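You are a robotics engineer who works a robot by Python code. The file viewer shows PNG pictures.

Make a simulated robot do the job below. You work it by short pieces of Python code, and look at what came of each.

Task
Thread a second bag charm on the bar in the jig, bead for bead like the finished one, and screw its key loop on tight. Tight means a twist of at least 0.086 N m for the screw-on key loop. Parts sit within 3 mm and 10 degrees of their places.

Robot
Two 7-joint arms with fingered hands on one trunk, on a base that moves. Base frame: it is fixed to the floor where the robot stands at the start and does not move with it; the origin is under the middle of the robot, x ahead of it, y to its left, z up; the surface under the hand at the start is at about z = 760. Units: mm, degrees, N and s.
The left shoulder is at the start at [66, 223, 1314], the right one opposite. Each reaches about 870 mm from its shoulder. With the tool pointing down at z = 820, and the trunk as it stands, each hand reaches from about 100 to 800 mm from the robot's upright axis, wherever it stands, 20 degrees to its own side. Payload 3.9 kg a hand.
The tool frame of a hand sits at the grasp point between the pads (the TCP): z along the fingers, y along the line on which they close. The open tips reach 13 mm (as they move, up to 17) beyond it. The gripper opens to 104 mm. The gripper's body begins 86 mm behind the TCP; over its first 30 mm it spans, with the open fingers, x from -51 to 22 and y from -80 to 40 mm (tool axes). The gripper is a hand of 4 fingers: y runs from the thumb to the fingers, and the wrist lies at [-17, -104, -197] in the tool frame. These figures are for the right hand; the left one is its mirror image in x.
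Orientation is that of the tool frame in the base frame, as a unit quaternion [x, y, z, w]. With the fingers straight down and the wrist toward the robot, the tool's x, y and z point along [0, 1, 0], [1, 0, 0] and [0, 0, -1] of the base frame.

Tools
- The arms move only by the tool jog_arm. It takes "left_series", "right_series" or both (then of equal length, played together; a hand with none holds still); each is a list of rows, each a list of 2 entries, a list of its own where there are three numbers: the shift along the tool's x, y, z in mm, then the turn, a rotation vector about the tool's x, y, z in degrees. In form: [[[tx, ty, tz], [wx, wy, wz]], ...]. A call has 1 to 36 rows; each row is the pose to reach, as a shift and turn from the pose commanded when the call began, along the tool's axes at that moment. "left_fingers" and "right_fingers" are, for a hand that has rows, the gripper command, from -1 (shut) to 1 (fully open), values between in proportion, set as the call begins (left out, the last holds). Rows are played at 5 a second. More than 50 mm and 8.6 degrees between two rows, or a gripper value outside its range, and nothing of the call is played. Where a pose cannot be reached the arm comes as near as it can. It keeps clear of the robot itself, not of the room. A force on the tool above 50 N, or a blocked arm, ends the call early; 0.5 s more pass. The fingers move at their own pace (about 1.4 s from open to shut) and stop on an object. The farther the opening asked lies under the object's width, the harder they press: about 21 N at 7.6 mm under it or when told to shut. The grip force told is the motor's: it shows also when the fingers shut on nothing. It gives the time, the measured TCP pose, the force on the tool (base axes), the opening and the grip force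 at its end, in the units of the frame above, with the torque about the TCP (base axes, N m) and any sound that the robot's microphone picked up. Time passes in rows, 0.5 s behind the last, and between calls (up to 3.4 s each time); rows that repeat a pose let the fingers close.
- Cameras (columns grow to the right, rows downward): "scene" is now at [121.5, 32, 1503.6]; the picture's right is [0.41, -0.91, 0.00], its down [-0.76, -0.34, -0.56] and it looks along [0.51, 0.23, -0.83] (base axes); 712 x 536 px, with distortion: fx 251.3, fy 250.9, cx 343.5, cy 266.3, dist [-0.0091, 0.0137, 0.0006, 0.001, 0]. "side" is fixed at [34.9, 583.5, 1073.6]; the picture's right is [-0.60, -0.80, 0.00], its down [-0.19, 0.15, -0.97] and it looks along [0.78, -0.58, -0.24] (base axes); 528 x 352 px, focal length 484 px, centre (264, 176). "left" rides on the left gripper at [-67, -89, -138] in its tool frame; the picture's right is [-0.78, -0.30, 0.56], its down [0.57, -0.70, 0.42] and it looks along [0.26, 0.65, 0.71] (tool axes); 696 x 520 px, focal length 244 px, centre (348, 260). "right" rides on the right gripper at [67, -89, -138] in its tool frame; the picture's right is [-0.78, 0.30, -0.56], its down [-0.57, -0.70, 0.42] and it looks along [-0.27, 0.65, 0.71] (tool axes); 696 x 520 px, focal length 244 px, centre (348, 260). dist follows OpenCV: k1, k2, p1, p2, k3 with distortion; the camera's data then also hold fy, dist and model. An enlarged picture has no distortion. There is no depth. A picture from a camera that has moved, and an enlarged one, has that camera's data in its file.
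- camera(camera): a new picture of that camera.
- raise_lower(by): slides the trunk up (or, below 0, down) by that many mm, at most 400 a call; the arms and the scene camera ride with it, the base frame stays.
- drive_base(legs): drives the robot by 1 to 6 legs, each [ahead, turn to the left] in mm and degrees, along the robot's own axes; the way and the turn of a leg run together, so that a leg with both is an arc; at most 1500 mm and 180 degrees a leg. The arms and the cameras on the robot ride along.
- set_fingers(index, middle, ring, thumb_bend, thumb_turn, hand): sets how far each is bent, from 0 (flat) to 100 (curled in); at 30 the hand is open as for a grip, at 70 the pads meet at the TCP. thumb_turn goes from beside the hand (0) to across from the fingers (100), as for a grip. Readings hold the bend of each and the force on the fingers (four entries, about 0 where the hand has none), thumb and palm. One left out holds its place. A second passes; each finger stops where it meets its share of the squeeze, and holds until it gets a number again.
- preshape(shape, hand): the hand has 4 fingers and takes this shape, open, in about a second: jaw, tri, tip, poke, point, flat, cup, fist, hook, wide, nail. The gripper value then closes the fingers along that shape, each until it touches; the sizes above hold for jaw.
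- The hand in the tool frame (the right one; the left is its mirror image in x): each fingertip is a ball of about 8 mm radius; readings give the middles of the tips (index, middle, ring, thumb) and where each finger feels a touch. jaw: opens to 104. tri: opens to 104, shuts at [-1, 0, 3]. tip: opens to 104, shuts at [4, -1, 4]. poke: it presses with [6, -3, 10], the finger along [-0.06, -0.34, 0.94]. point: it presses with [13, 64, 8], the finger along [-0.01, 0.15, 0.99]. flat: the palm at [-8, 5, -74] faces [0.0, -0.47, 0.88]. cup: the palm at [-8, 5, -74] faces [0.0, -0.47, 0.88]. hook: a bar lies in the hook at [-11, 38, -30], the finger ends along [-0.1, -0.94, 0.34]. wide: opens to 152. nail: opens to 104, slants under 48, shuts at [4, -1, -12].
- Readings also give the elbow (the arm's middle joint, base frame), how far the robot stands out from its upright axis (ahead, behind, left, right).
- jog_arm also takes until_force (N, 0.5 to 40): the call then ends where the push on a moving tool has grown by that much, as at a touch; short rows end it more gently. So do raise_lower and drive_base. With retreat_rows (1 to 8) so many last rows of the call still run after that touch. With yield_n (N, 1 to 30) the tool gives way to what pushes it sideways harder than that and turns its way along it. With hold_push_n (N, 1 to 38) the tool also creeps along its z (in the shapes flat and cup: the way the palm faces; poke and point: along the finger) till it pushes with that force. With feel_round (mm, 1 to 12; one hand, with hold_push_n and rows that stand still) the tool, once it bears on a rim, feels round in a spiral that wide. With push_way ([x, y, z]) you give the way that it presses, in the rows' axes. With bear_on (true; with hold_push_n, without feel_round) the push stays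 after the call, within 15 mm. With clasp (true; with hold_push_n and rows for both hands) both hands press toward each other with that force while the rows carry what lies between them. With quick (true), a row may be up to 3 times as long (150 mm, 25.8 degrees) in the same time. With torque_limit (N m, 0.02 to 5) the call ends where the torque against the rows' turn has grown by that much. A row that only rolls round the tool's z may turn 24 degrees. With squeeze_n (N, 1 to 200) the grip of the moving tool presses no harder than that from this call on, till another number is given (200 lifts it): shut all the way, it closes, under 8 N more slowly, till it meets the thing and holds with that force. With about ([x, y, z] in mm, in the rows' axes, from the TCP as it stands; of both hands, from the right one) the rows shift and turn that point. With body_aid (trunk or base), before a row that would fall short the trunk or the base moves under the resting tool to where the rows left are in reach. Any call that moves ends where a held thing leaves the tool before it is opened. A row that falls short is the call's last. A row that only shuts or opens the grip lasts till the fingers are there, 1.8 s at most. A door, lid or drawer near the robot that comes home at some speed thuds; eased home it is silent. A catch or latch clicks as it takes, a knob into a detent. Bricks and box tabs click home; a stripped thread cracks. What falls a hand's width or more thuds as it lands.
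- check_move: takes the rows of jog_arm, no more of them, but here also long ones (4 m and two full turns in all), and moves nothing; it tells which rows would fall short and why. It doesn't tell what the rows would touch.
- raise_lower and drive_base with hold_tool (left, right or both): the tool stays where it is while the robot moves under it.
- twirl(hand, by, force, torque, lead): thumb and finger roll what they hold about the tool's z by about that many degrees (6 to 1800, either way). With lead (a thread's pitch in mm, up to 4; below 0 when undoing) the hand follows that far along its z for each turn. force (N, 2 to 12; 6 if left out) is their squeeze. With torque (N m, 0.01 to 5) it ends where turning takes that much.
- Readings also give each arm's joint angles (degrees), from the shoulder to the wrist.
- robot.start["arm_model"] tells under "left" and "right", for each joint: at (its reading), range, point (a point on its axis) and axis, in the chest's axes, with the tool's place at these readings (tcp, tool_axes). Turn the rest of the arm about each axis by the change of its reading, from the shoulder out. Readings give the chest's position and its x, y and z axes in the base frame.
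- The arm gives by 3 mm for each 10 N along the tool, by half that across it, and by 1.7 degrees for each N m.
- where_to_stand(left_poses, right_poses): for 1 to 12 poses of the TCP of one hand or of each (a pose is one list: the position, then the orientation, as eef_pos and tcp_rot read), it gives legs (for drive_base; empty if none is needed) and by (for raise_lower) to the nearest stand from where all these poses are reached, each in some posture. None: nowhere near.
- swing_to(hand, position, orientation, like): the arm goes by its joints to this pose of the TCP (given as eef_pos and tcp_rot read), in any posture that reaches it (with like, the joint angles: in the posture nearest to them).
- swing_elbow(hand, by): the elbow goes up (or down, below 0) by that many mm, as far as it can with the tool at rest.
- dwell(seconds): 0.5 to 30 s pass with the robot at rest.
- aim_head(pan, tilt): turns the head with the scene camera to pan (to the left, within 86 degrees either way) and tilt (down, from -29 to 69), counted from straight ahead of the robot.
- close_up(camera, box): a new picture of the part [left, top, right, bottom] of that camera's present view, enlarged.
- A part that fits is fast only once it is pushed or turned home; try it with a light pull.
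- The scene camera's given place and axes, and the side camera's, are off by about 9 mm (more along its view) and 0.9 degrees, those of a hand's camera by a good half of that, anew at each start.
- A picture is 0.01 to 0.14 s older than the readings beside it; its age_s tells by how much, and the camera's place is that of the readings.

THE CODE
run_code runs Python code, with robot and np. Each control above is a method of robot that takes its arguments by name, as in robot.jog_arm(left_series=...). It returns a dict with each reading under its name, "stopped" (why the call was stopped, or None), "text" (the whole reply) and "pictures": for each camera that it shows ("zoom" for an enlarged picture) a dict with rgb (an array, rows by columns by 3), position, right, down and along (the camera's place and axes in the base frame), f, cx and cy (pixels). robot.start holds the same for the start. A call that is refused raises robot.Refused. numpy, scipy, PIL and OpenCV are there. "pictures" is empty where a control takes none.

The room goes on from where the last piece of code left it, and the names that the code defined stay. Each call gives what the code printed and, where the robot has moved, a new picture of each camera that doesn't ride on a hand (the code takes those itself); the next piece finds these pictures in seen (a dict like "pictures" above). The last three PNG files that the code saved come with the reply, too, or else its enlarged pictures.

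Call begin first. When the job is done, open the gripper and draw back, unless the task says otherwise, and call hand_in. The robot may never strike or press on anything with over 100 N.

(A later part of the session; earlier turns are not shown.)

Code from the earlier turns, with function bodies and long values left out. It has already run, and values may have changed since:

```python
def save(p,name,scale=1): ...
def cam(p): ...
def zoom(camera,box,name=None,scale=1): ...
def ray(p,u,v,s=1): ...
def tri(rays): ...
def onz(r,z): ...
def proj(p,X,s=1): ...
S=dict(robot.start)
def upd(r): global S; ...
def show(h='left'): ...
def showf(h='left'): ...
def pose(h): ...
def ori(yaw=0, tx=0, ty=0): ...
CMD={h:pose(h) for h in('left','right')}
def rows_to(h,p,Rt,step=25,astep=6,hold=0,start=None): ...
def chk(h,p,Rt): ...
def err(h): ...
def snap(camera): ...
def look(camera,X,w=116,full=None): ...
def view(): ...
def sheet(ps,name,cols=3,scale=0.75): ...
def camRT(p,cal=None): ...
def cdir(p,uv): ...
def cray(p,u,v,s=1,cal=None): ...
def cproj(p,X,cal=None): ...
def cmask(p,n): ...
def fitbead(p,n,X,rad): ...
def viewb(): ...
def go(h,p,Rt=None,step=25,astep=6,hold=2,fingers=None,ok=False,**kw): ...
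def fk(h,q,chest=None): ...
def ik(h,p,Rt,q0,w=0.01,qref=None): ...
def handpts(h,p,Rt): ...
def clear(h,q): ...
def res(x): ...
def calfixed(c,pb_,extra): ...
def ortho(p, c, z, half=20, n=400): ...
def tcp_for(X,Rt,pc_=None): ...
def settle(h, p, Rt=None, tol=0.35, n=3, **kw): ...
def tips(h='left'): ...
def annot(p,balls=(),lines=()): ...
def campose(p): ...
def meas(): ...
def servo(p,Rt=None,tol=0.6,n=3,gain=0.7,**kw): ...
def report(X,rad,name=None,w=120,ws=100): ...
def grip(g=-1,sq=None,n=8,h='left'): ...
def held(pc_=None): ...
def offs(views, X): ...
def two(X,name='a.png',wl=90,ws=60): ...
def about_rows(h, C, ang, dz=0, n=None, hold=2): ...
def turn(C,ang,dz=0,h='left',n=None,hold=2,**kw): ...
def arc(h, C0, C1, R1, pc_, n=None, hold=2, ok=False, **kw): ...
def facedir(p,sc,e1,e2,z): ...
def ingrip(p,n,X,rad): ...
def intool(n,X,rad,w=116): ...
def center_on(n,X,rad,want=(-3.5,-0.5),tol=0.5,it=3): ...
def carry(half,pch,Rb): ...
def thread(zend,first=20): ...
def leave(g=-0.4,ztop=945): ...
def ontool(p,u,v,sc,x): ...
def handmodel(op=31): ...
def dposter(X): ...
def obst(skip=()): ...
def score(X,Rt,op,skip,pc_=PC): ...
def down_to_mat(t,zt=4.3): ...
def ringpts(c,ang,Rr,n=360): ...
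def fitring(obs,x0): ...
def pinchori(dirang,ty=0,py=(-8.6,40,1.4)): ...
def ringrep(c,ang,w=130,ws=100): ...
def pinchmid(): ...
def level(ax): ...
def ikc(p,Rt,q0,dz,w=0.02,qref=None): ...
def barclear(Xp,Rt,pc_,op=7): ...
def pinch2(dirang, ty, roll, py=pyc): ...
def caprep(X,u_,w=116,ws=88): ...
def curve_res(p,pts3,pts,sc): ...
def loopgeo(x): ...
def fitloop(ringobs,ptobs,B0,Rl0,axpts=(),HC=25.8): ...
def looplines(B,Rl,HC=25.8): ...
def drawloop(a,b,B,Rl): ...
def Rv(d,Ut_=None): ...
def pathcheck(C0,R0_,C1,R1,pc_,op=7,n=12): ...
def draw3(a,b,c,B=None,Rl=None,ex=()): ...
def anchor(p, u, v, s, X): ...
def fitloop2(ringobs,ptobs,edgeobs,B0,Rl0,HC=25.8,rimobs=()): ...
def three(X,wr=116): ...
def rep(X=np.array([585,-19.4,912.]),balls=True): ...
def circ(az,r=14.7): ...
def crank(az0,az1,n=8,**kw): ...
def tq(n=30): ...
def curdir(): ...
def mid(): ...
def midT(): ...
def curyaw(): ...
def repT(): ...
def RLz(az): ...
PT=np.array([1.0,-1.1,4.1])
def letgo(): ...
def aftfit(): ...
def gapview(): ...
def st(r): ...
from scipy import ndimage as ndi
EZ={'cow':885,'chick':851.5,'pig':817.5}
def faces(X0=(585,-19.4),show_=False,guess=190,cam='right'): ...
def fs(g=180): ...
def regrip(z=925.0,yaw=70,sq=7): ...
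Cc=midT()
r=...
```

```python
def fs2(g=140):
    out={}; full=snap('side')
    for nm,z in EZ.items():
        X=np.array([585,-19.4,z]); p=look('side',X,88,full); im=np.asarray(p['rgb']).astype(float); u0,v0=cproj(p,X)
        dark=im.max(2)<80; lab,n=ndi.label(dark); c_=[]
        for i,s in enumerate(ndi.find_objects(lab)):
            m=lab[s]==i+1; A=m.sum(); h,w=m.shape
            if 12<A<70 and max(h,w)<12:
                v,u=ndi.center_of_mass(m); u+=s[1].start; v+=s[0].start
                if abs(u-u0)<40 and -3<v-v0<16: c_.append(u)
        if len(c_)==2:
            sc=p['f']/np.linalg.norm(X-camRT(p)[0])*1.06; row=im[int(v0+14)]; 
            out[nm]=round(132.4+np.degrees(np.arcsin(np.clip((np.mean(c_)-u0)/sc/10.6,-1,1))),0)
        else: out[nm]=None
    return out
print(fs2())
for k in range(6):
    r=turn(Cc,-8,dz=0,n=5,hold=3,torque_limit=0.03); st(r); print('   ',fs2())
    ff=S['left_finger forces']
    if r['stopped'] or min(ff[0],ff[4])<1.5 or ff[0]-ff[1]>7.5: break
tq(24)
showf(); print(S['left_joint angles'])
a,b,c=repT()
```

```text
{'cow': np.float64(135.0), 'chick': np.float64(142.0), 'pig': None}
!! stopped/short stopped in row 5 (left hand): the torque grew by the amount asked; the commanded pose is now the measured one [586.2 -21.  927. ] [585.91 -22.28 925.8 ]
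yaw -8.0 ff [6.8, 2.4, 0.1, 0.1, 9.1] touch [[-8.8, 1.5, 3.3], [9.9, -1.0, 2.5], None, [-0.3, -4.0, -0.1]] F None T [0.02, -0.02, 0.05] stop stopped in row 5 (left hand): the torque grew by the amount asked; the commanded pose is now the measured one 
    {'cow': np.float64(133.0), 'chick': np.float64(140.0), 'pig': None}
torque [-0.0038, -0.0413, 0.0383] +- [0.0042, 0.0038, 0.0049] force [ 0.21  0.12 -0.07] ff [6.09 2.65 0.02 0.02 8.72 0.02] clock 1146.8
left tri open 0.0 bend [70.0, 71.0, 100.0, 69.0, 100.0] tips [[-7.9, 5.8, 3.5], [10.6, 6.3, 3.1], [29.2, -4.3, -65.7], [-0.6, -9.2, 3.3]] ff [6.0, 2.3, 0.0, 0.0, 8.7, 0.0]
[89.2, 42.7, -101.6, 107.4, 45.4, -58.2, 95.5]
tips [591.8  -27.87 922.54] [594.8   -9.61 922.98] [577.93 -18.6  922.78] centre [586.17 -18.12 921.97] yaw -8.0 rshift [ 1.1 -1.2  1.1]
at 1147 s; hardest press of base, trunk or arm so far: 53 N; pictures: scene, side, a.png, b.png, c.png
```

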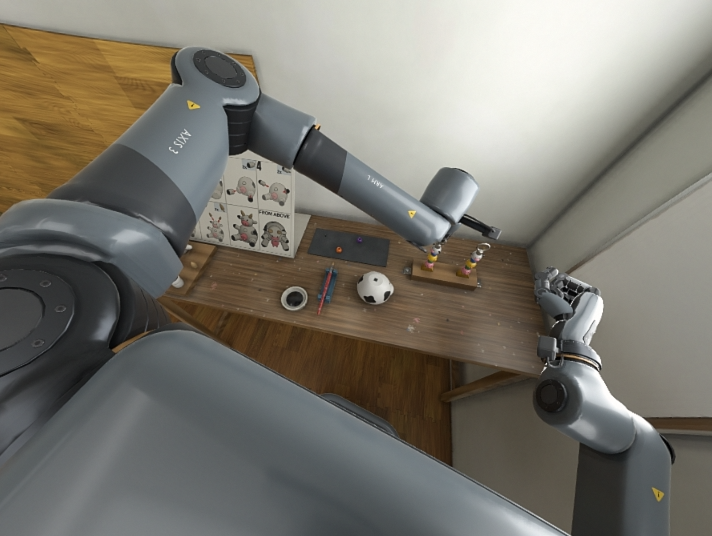

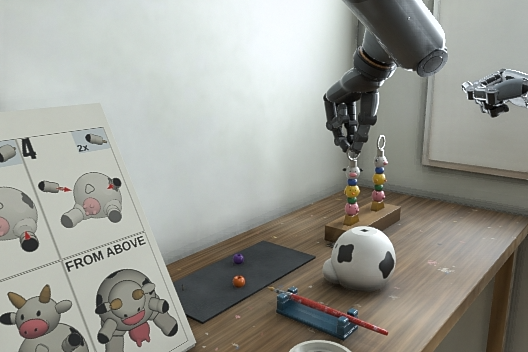

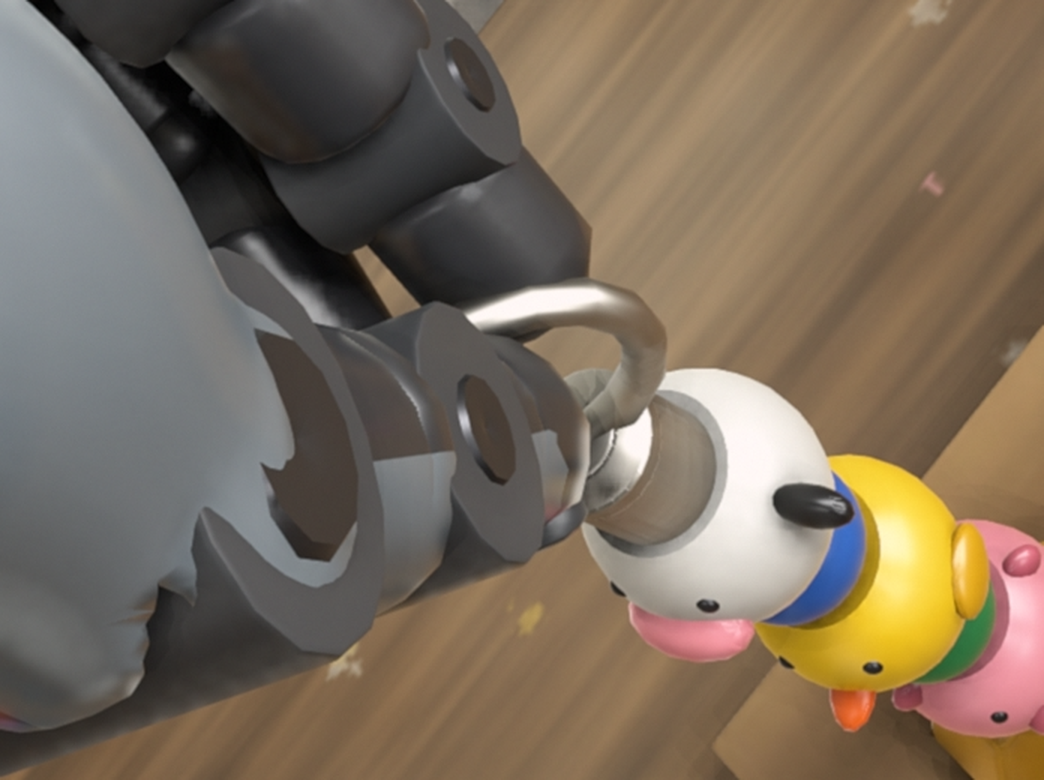

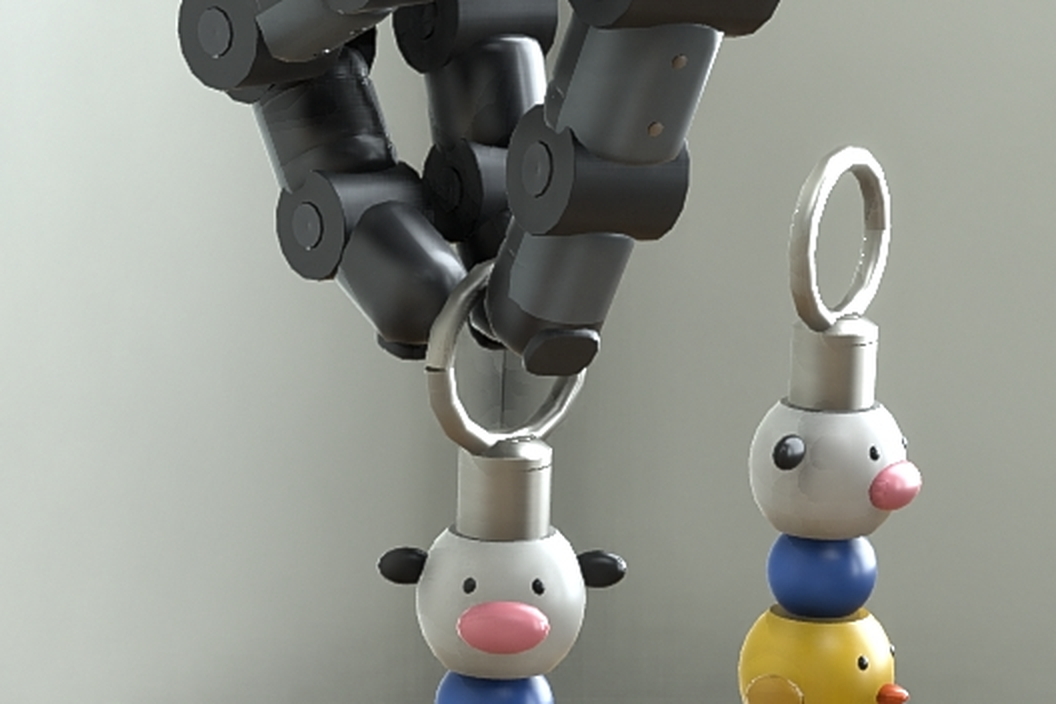

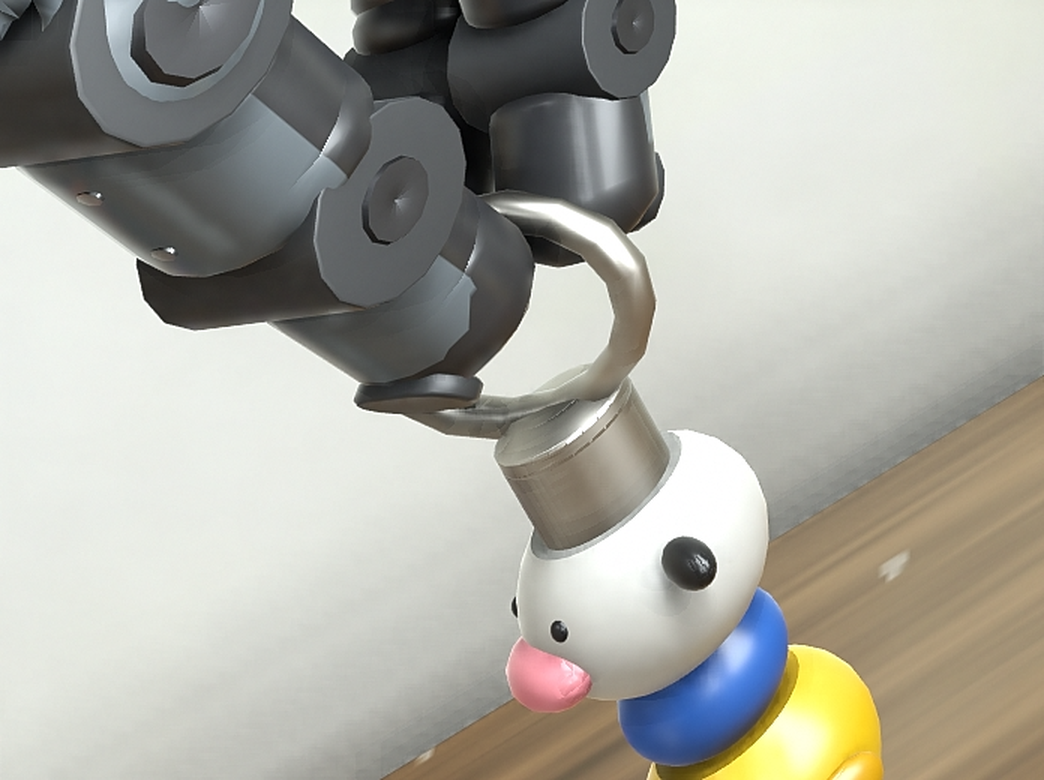

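```python
import inspect
T,F=tq(16); print(S['left_finger forces']); 
a,b,c=repT(); print(fs2())
```

```text
torque [0.0062, -0.0356, 0.0131] +- [0.0055, 0.004, 0.0047] force [-0.03 -0.11 -0.24] ff [5.98 2.61 0.02 0.04 8.6  0.04] clock 1155.0
[5.9, 2.7, 0.0, 0.0, 8.3, 0.0]
tips [590.78 -26.5  921.45] [594.82  -9.6  922.99] [578.26 -17.72 922.69] centre [586.18 -18.1  921.98] yaw -8.0 rshift [ 1.2 -1.2  1.1]
{'cow': np.float64(127.0), 'chick': np.float64(133.0), 'pig': None}
at 1155 s; hardest press of base, trunk or arm so far: 53 N; pictures: scene, side, a.png, b.png, c.png
```

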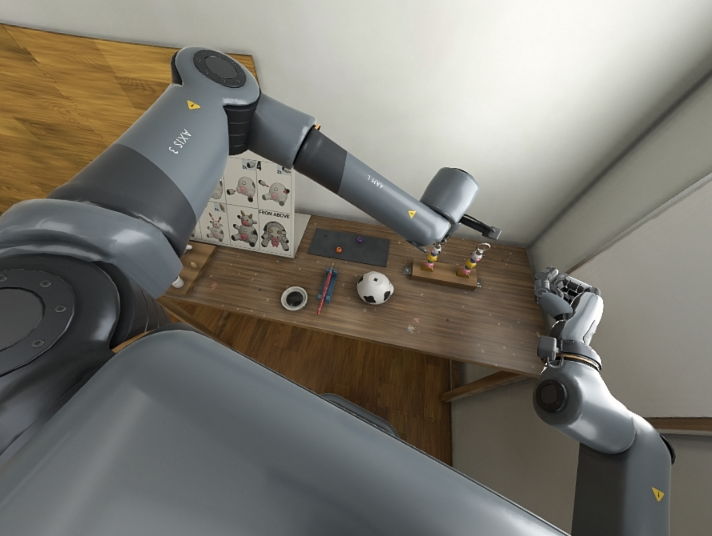

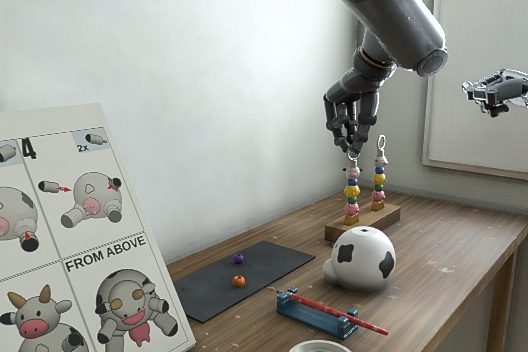

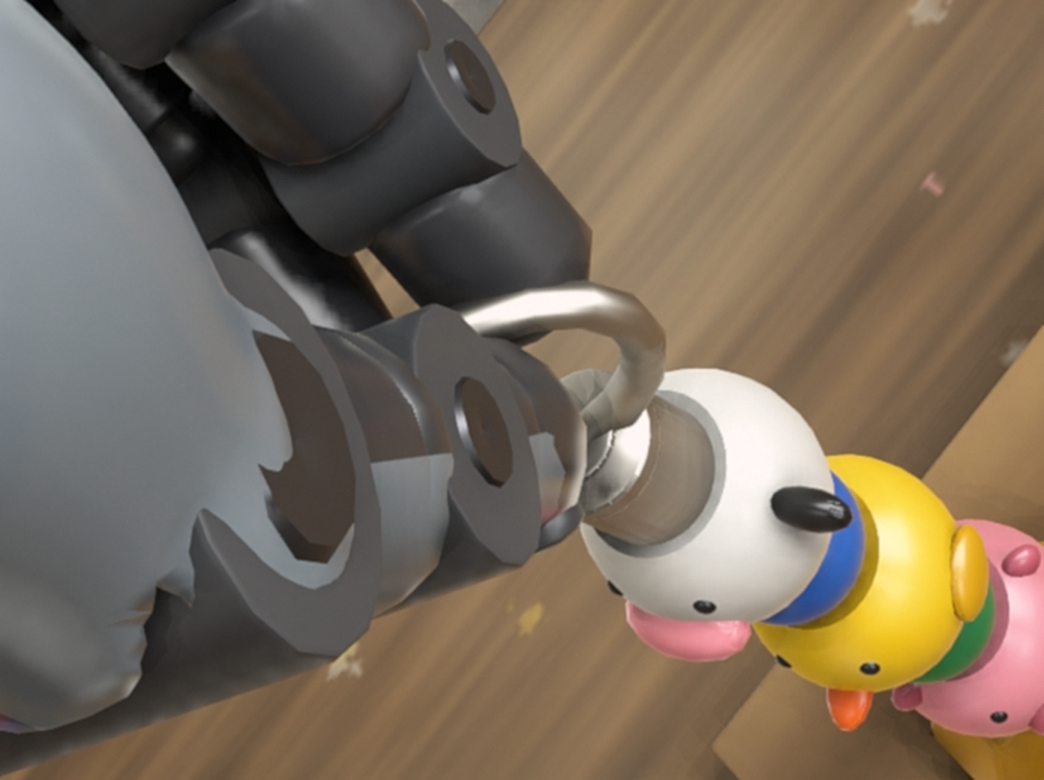

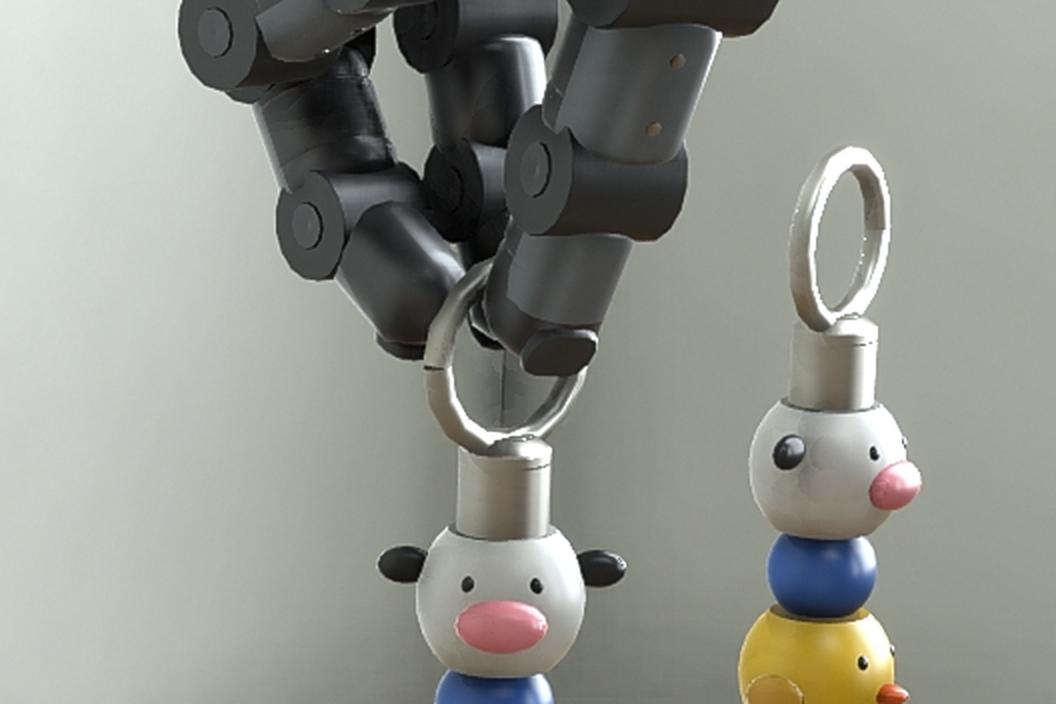

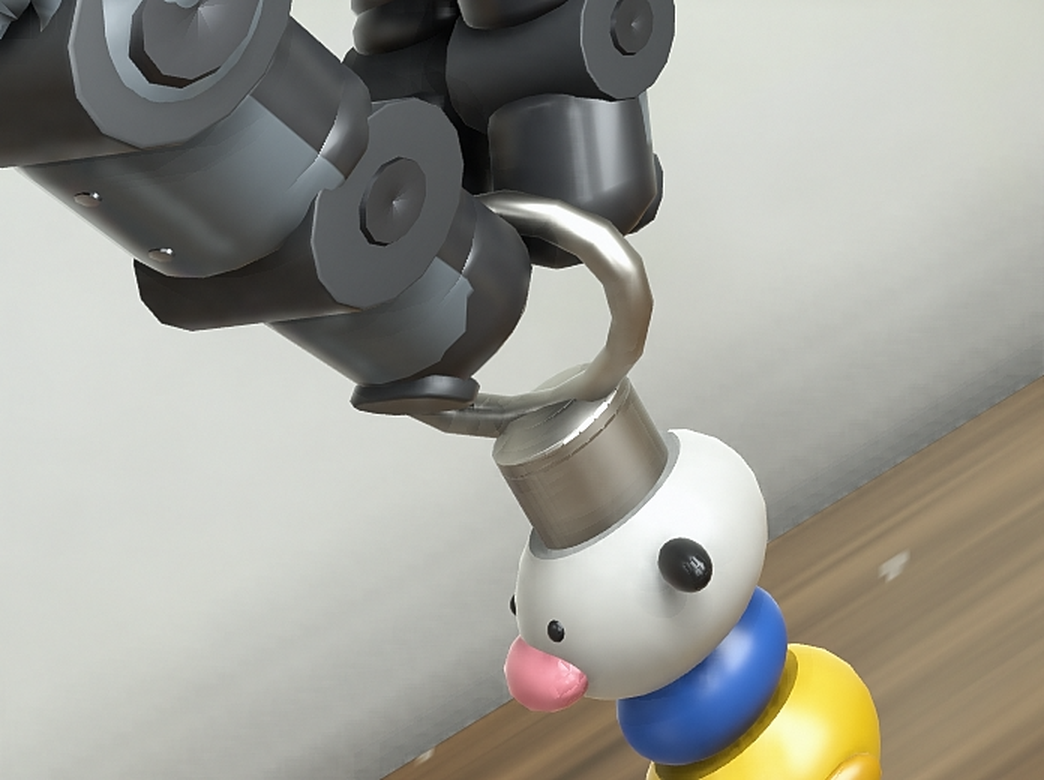

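```python
Cc=midT(); print(Cc)
for i in range(3):
    r=turn(Cc,-8,-0.018,n=4,hold=2,torque_limit=0.07); st(r)
    T,F=tq(8)
    if r['stopped'] or abs(T[2])>0.06: break
a,b,c=repT(); print(fs2())
```

```text
[585.26 -19.84 922.9 ]
yaw -16.0 ff [6.7, 1.7, 0.0, 0.0, 8.5] touch [[-9.4, 0.5, 4.4], [10.0, -1.5, 2.8], None, [-0.2, -4.4, -0.3]] F [0.43, -0.02, 0.0] T [-0.03, -0.04, 0.06] stop None 
torque [-0.0125, -0.0275, 0.0388] +- [0.0082, 0.0072, 0.0054] force [-0.05  0.04  0.  ] ff [6.69 1.91 0.04 0.   8.56 0.01] clock 1160.8
yaw -24.0 ff [7.1, 1.9, 0.0, 0.0, 9.0] touch [[-8.2, 1.2, 4.0], [11.0, -0.5, 3.5], None, [1.6, -3.7, -0.3]] F [-0.08, -0.25, -0.25] T [-0.02, 0.0, 0.07] stop None 
torque [0.0075, -0.045, 0.0238] +- [0.0066, 0.0075, 0.0058] force [0.3  0.38 0.22] ff [6.4  2.44 0.05 0.01 8.46 0.02] clock 1166.3
yaw -32.0 ff [7.1, 1.8, 0.1, 0.0, 8.7] touch [[-8.9, 1.3, 3.7], [10.3, -0.6, 2.9], None, [1.1, -4.2, -0.5]] F [0.15, -0.14, -0.09] T [-0.07, -0.08, 0.03] stop None 
torque [-0.0075, -0.0413, 0.0525] +- [0.0042, 0.0048, 0.0066] force [ 0.3  -0.15  0.02] ff [6.49 2.16 0.04 0.02 8.54 0.04] clock 1172.0
tips [586.14 -29.46 924.41] [595.95 -14.49 925.15] [577.36 -15.13 924.83] centre [584.45 -18.67 924.13] yaw -32.0 rshift [ 1.2 -1.2  1.1]
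{'cow': np.float64(118.0), 'chick': np.float64(125.0), 'pig': None}
at 1172 s; hardest press of base, trunk or arm so far: 53 N; pictures: scene, side, a.png, b.png, c.png
```

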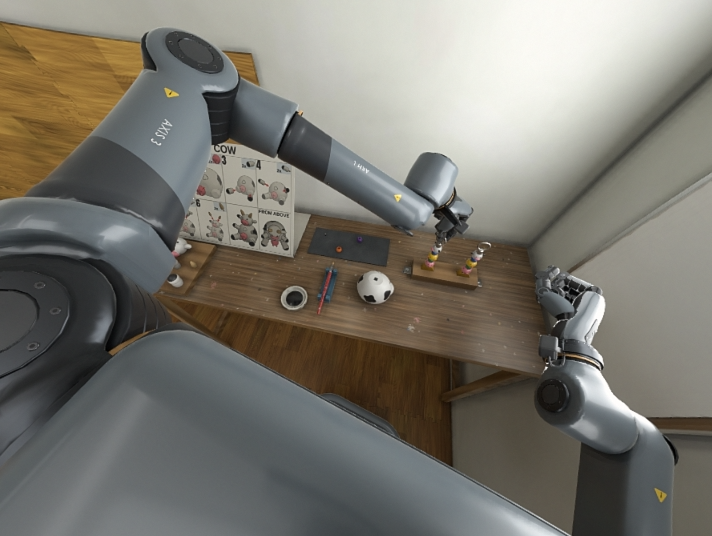

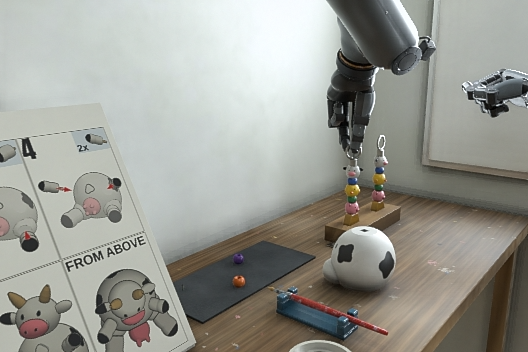

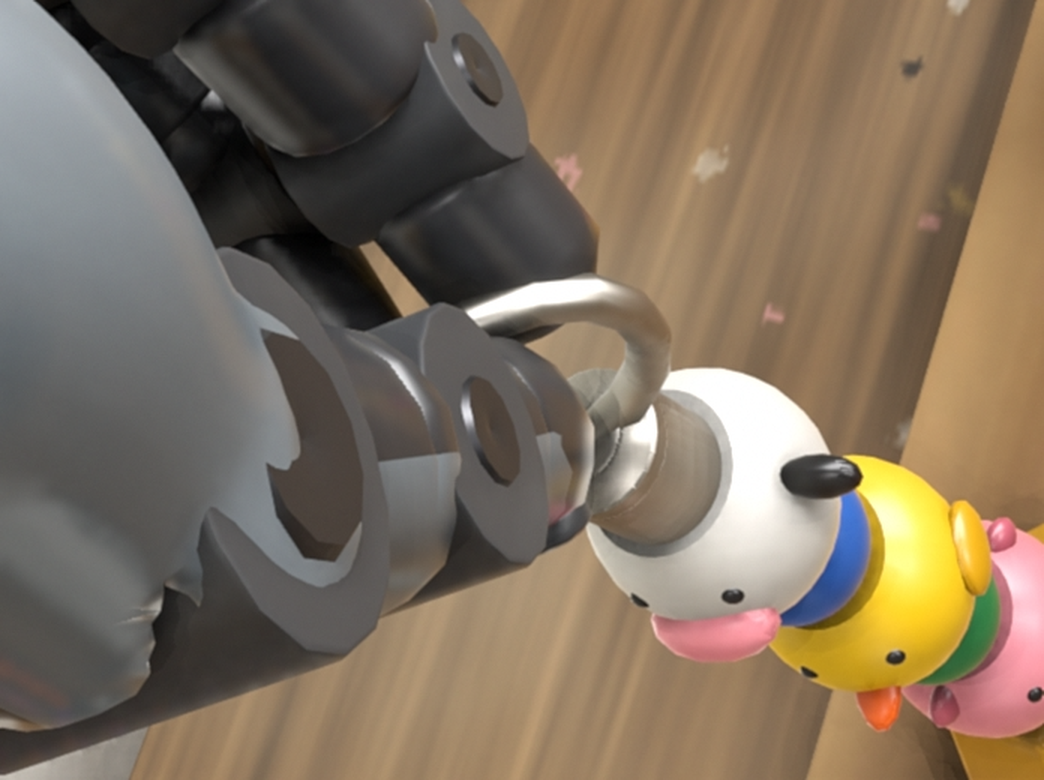

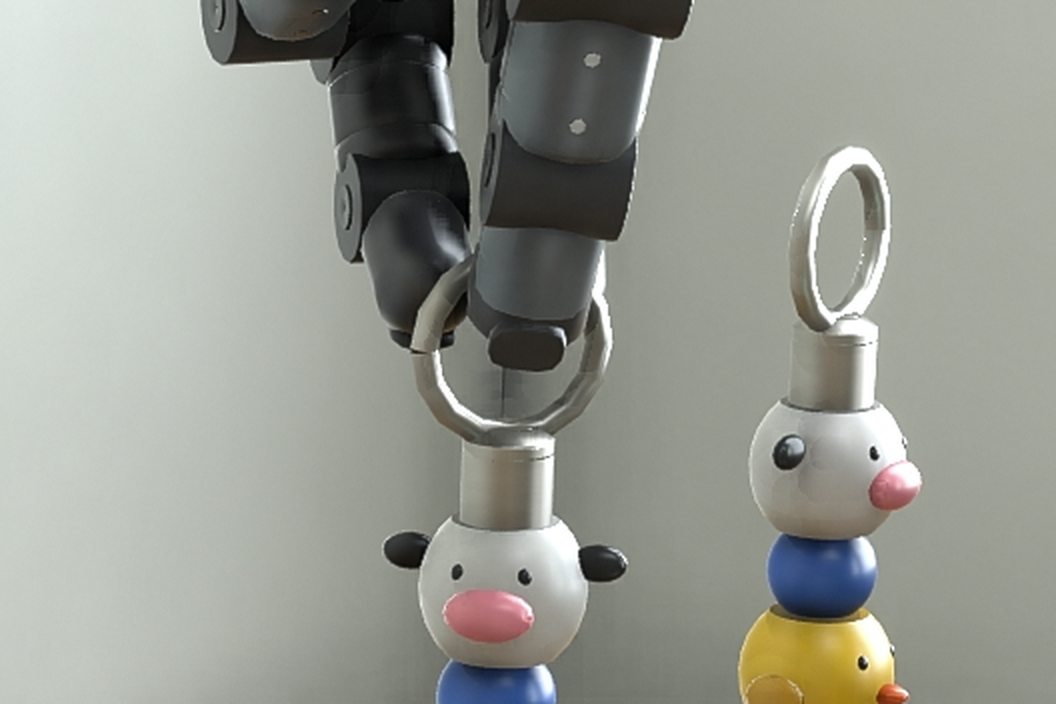

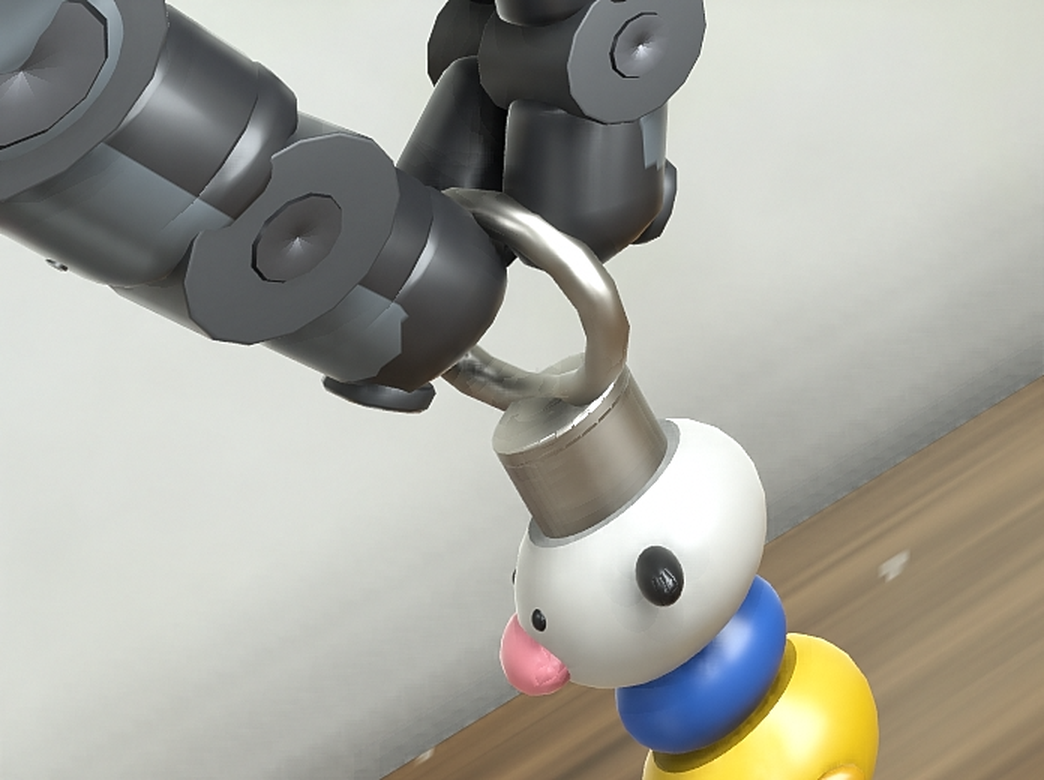

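```python
r=go('left',CMD['left'][0]+[0,0,-1.5],step=0.5,hold=3); st(r); tq(8)
Cc=midT(); print(Cc)
for i in range(4):
    r=turn(Cc,-8,-0.018,n=4,hold=2,torque_limit=0.08); st(r)
    T,F=tq(10)
    if r['stopped'] or abs(T[2])>0.075: break
a,b,c=repT(); print(fs2())
```

```text
yaw -32.0 ff [6.1, 2.8, 0.1, 0.1, 8.5] touch [[-8.8, 1.3, 4.5], [10.0, 0.7, 3.2], None, [1.3, -4.4, 0.2]] F [0.28, 0.26, 0.19] T [-0.01, -0.07, 0.05] stop None 
torque [-0.0025, -0.0438, 0.025] +- [0.0081, 0.0081, 0.005] force [ 0.62 -0.32  0.31] ff [5.94 2.89 0.05 0.   8.49 0.04] clock 1177.5
[585.26 -19.84 921.35]
yaw -40.0 ff [7.0, 2.1, 0.0, 0.0, 8.8] touch [[-8.9, 1.3, 4.2], [10.1, -1.4, 2.9], None, [-0.4, -3.0, -0.8]] F [-0.01, -0.27, 0.09] T [-0.04, -0.02, 0.05] stop None 
torque [-0.033, -0.043, 0.045] +- [0.0078, 0.006, 0.0076] force [ 0.23 -0.57  1.58] ff [6.84 2.6  0.01 0.02 8.73 0.01] clock 1185.0
yaw -48.0 ff [7.7, 1.9, 0.0, 0.1, 9.1] touch [[-9.4, 0.6, 4.2], [10.0, -0.9, 3.2], None, [0.6, -4.2, -0.6]] F [0.32, -0.72, 0.38] T [-0.03, -0.01, 0.06] stop None 
torque [-0.021, -0.032, 0.055] +- [0.0078, 0.0042, 0.0053] force [ 0.15 -0.39  0.21] ff [6.65 2.43 0.03 0.04 8.75 0.02] clock 1191.3
yaw -56.0 ff [7.8, 1.8, 0.1, 0.0, 9.1] touch [[-8.3, 1.6, 3.0], [9.5, -1.3, 3.3], None, [0.5, -3.7, -2.1]] F [-0.28, -0.41, 0.41] T [-0.04, -0.03, 0.08] stop None 
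torque [-0.028, -0.035, 0.063] +- [0.006, 0.0092, 0.0038] force [ 0.04 -0.61  0.78] ff [6.71 2.14 0.05 0.02 8.33 0.01] clock 1197.7
yaw -64.0 ff [7.2, 1.5, 0.0, 0.0, 8.4] touch [[-10.2, 0.6, 3.2], [10.3, -1.4, 3.0], None, [0.8, -3.5, -1.5]] F [0.31, -0.19, 0.04] T [-0.02, -0.06, 0.07] stop None 
torque [-0.03, -0.035, 0.054] +- [0.0068, 0.008, 0.0053] force [ 0.27 -0.2  -0.06] ff [6.48 2.04 0.02 0.02 8.09 0.02] clock 1204.9
tips [581.12 -25.86 921.79] [597.48 -18.58 922.92] [581.5  -12.18 923.72] centre [585.69 -17.7  921.44] yaw -64.0 rshift [ 1.3 -1.3  1.1]
{'cow': np.float64(96.0), 'chick': np.float64(102.0), 'pig': None}
at 1205 s; hardest press of base, trunk or arm so far: 53 N; pictures: scene, side, a.png, b.png, c.png
```

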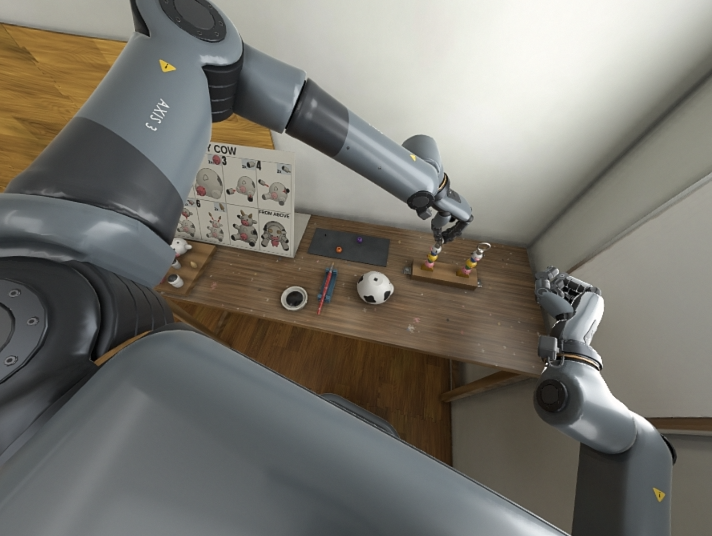

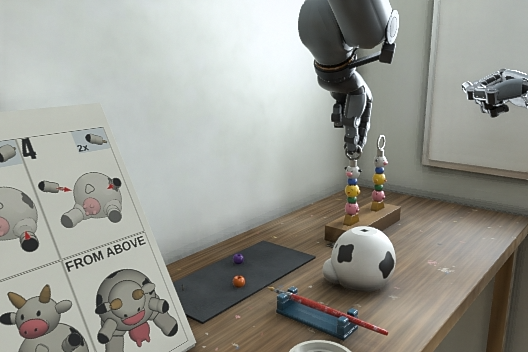

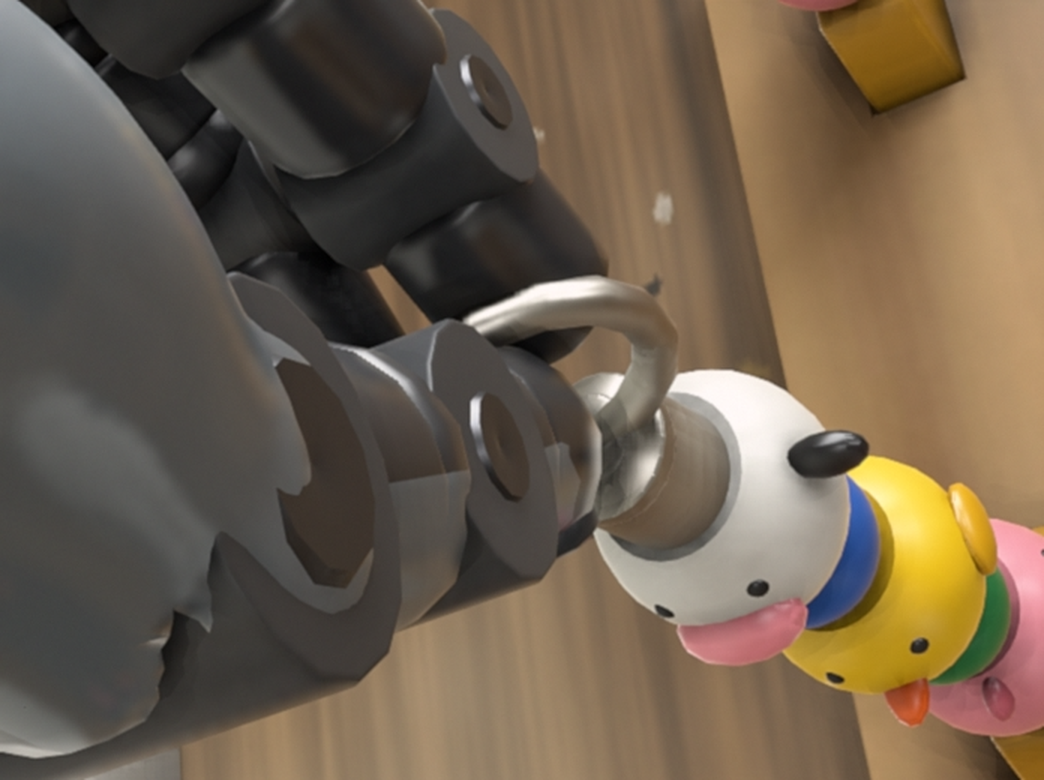

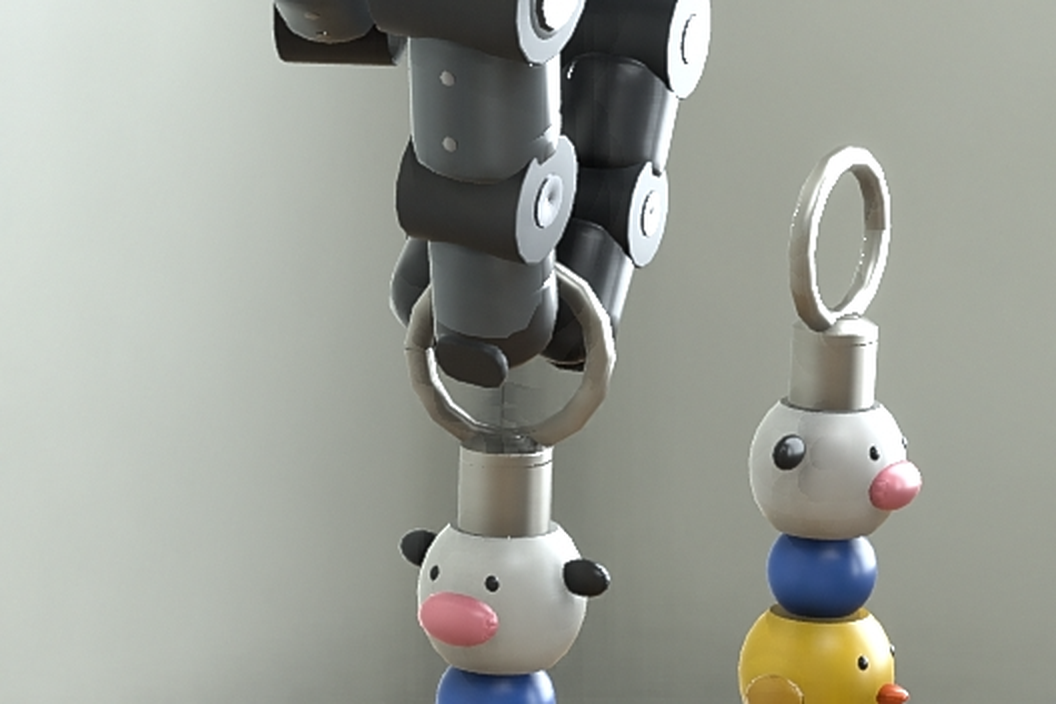

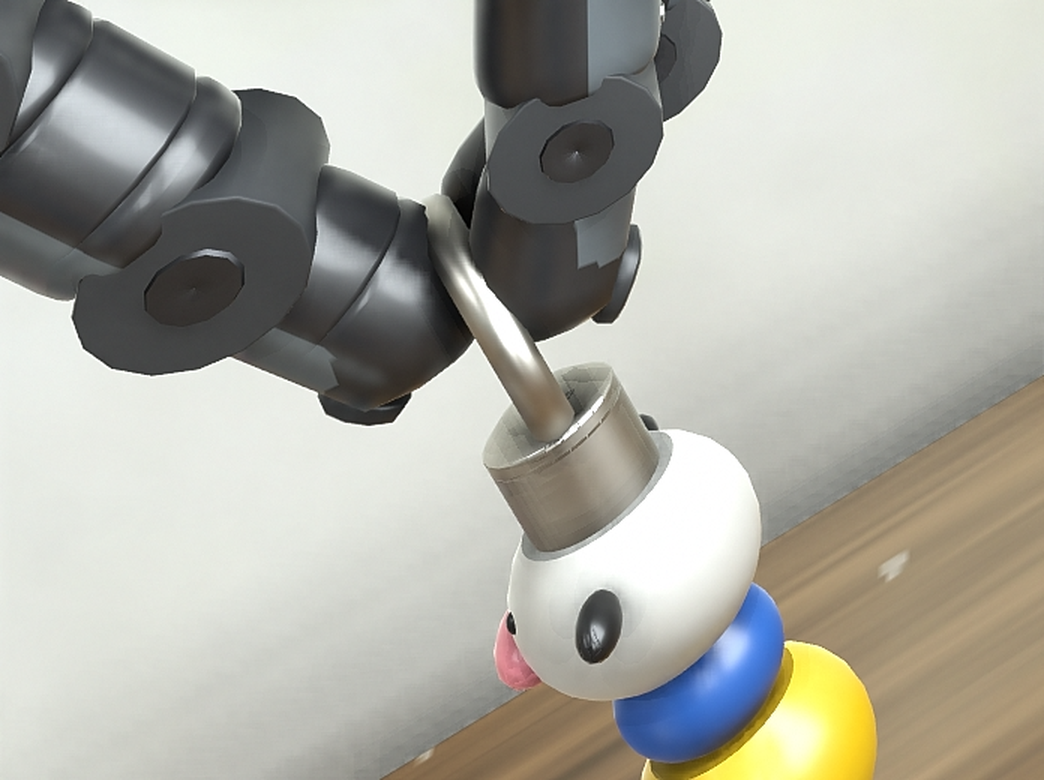

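```python
r=grip(-1,14,6); st(r); tq(8)
Cc=midT(); print(Cc)
for i in range(4):
    r=turn(Cc,-8,-0.018,n=4,hold=2,torque_limit=0.08); st(r)
    T,F=tq(10)
    if r['stopped'] or abs(T[2])>0.1: break
a,b,c=repT(); print(fs2())
```

```text
yaw -64.0 ff [7.4, 4.3, 0.0, 0.1, 11.1] touch [[-8.7, 0.7, 2.6], [10.1, -1.0, 2.8], None, [0.4, -4.4, -2.2]] F [0.05, -0.16, 0.11] T [-0.01, -0.06, 0.02] stop None 
torque [-0.0362, -0.05, 0.0438] +- [0.0068, 0.0066, 0.01] force [ 0.16 -0.24  0.22] ff [ 7.26  4.47  0.06  0.04 11.04  0.04] clock 1210.3
[585.26 -19.84 921.28]
yaw -72.0 ff [8.7, 4.3, 0.0, 0.0, 11.9] touch [[-9.8, 0.6, 3.5], [10.1, -2.1, 2.8], None, [1.2, -4.0, -2.2]] F [0.5, -0.23, 0.18] T [-0.07, -0.07, 0.08] stop None 
torque [-0.069, -0.054, 0.046] +- [0.0056, 0.0057, 0.0043] force [ 0.33 -0.27 -0.12] ff [ 8.2   4.61  0.03  0.02 12.1   0.02] clock 1217.0
yaw -80.0 ff [8.4, 3.9, 0.0, 0.1, 11.4] touch [[-10.0, 1.0, 3.3], [10.2, -0.8, 2.7], None, [0.8, -4.3, -2.2]] F [0.14, -0.47, -0.16] T [-0.03, -0.04, 0.03] stop None 
torque [-0.061, -0.041, 0.052] +- [0.0061, 0.005, 0.0066] force [ 0.12 -0.4   0.01] ff [ 7.75  4.38  0.02  0.02 11.41  0.03] clock 1224.6
yaw -88.0 ff [8.9, 3.7, 0.0, 0.0, 12.2] touch [[-10.0, 1.5, 3.6], [10.0, -1.5, 3.3], None, [2.0, -4.7, -2.6]] F [0.23, -0.1, 0.2] T [-0.06, 0.01, 0.1] stop None 
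torque [-0.061, -0.028, 0.067] +- [0.0065, 0.0058, 0.0053] force [-0.01 -0.44  0.05] ff [ 8.55  3.6   0.04  0.01 12.07  0.04] clock 1231.8
yaw -96.0 ff [9.8, 2.3, 0.1, 0.0, 11.7] touch [[-10.4, 0.5, 1.8], [9.7, -1.3, 2.3], None, [1.1, -3.5, -2.2]] F [0.28, 0.15, -0.02] T [-0.06, -0.01, 0.13] stop None 
torque [-0.053, -0.027, 0.071] +- [0.0032, 0.0055, 0.0068] force [ 0.15 -0.58  0.03] ff [ 8.76  2.79  0.05  0.03 10.99  0.03] clock 1238.3
tips [577.73 -21.   920.67] [594.79 -25.26 923.06] [585.54 -11.55 922.76] centre [585.85 -17.31 921.26] yaw -96.0 rshift [ 1.2 -1.3  1.1]
{'cow': None, 'chick': None, 'pig': None}
at 1238 s; hardest press of base, trunk or arm so far: 53 N; pictures: scene, side, a.png, b.png, c.png
```

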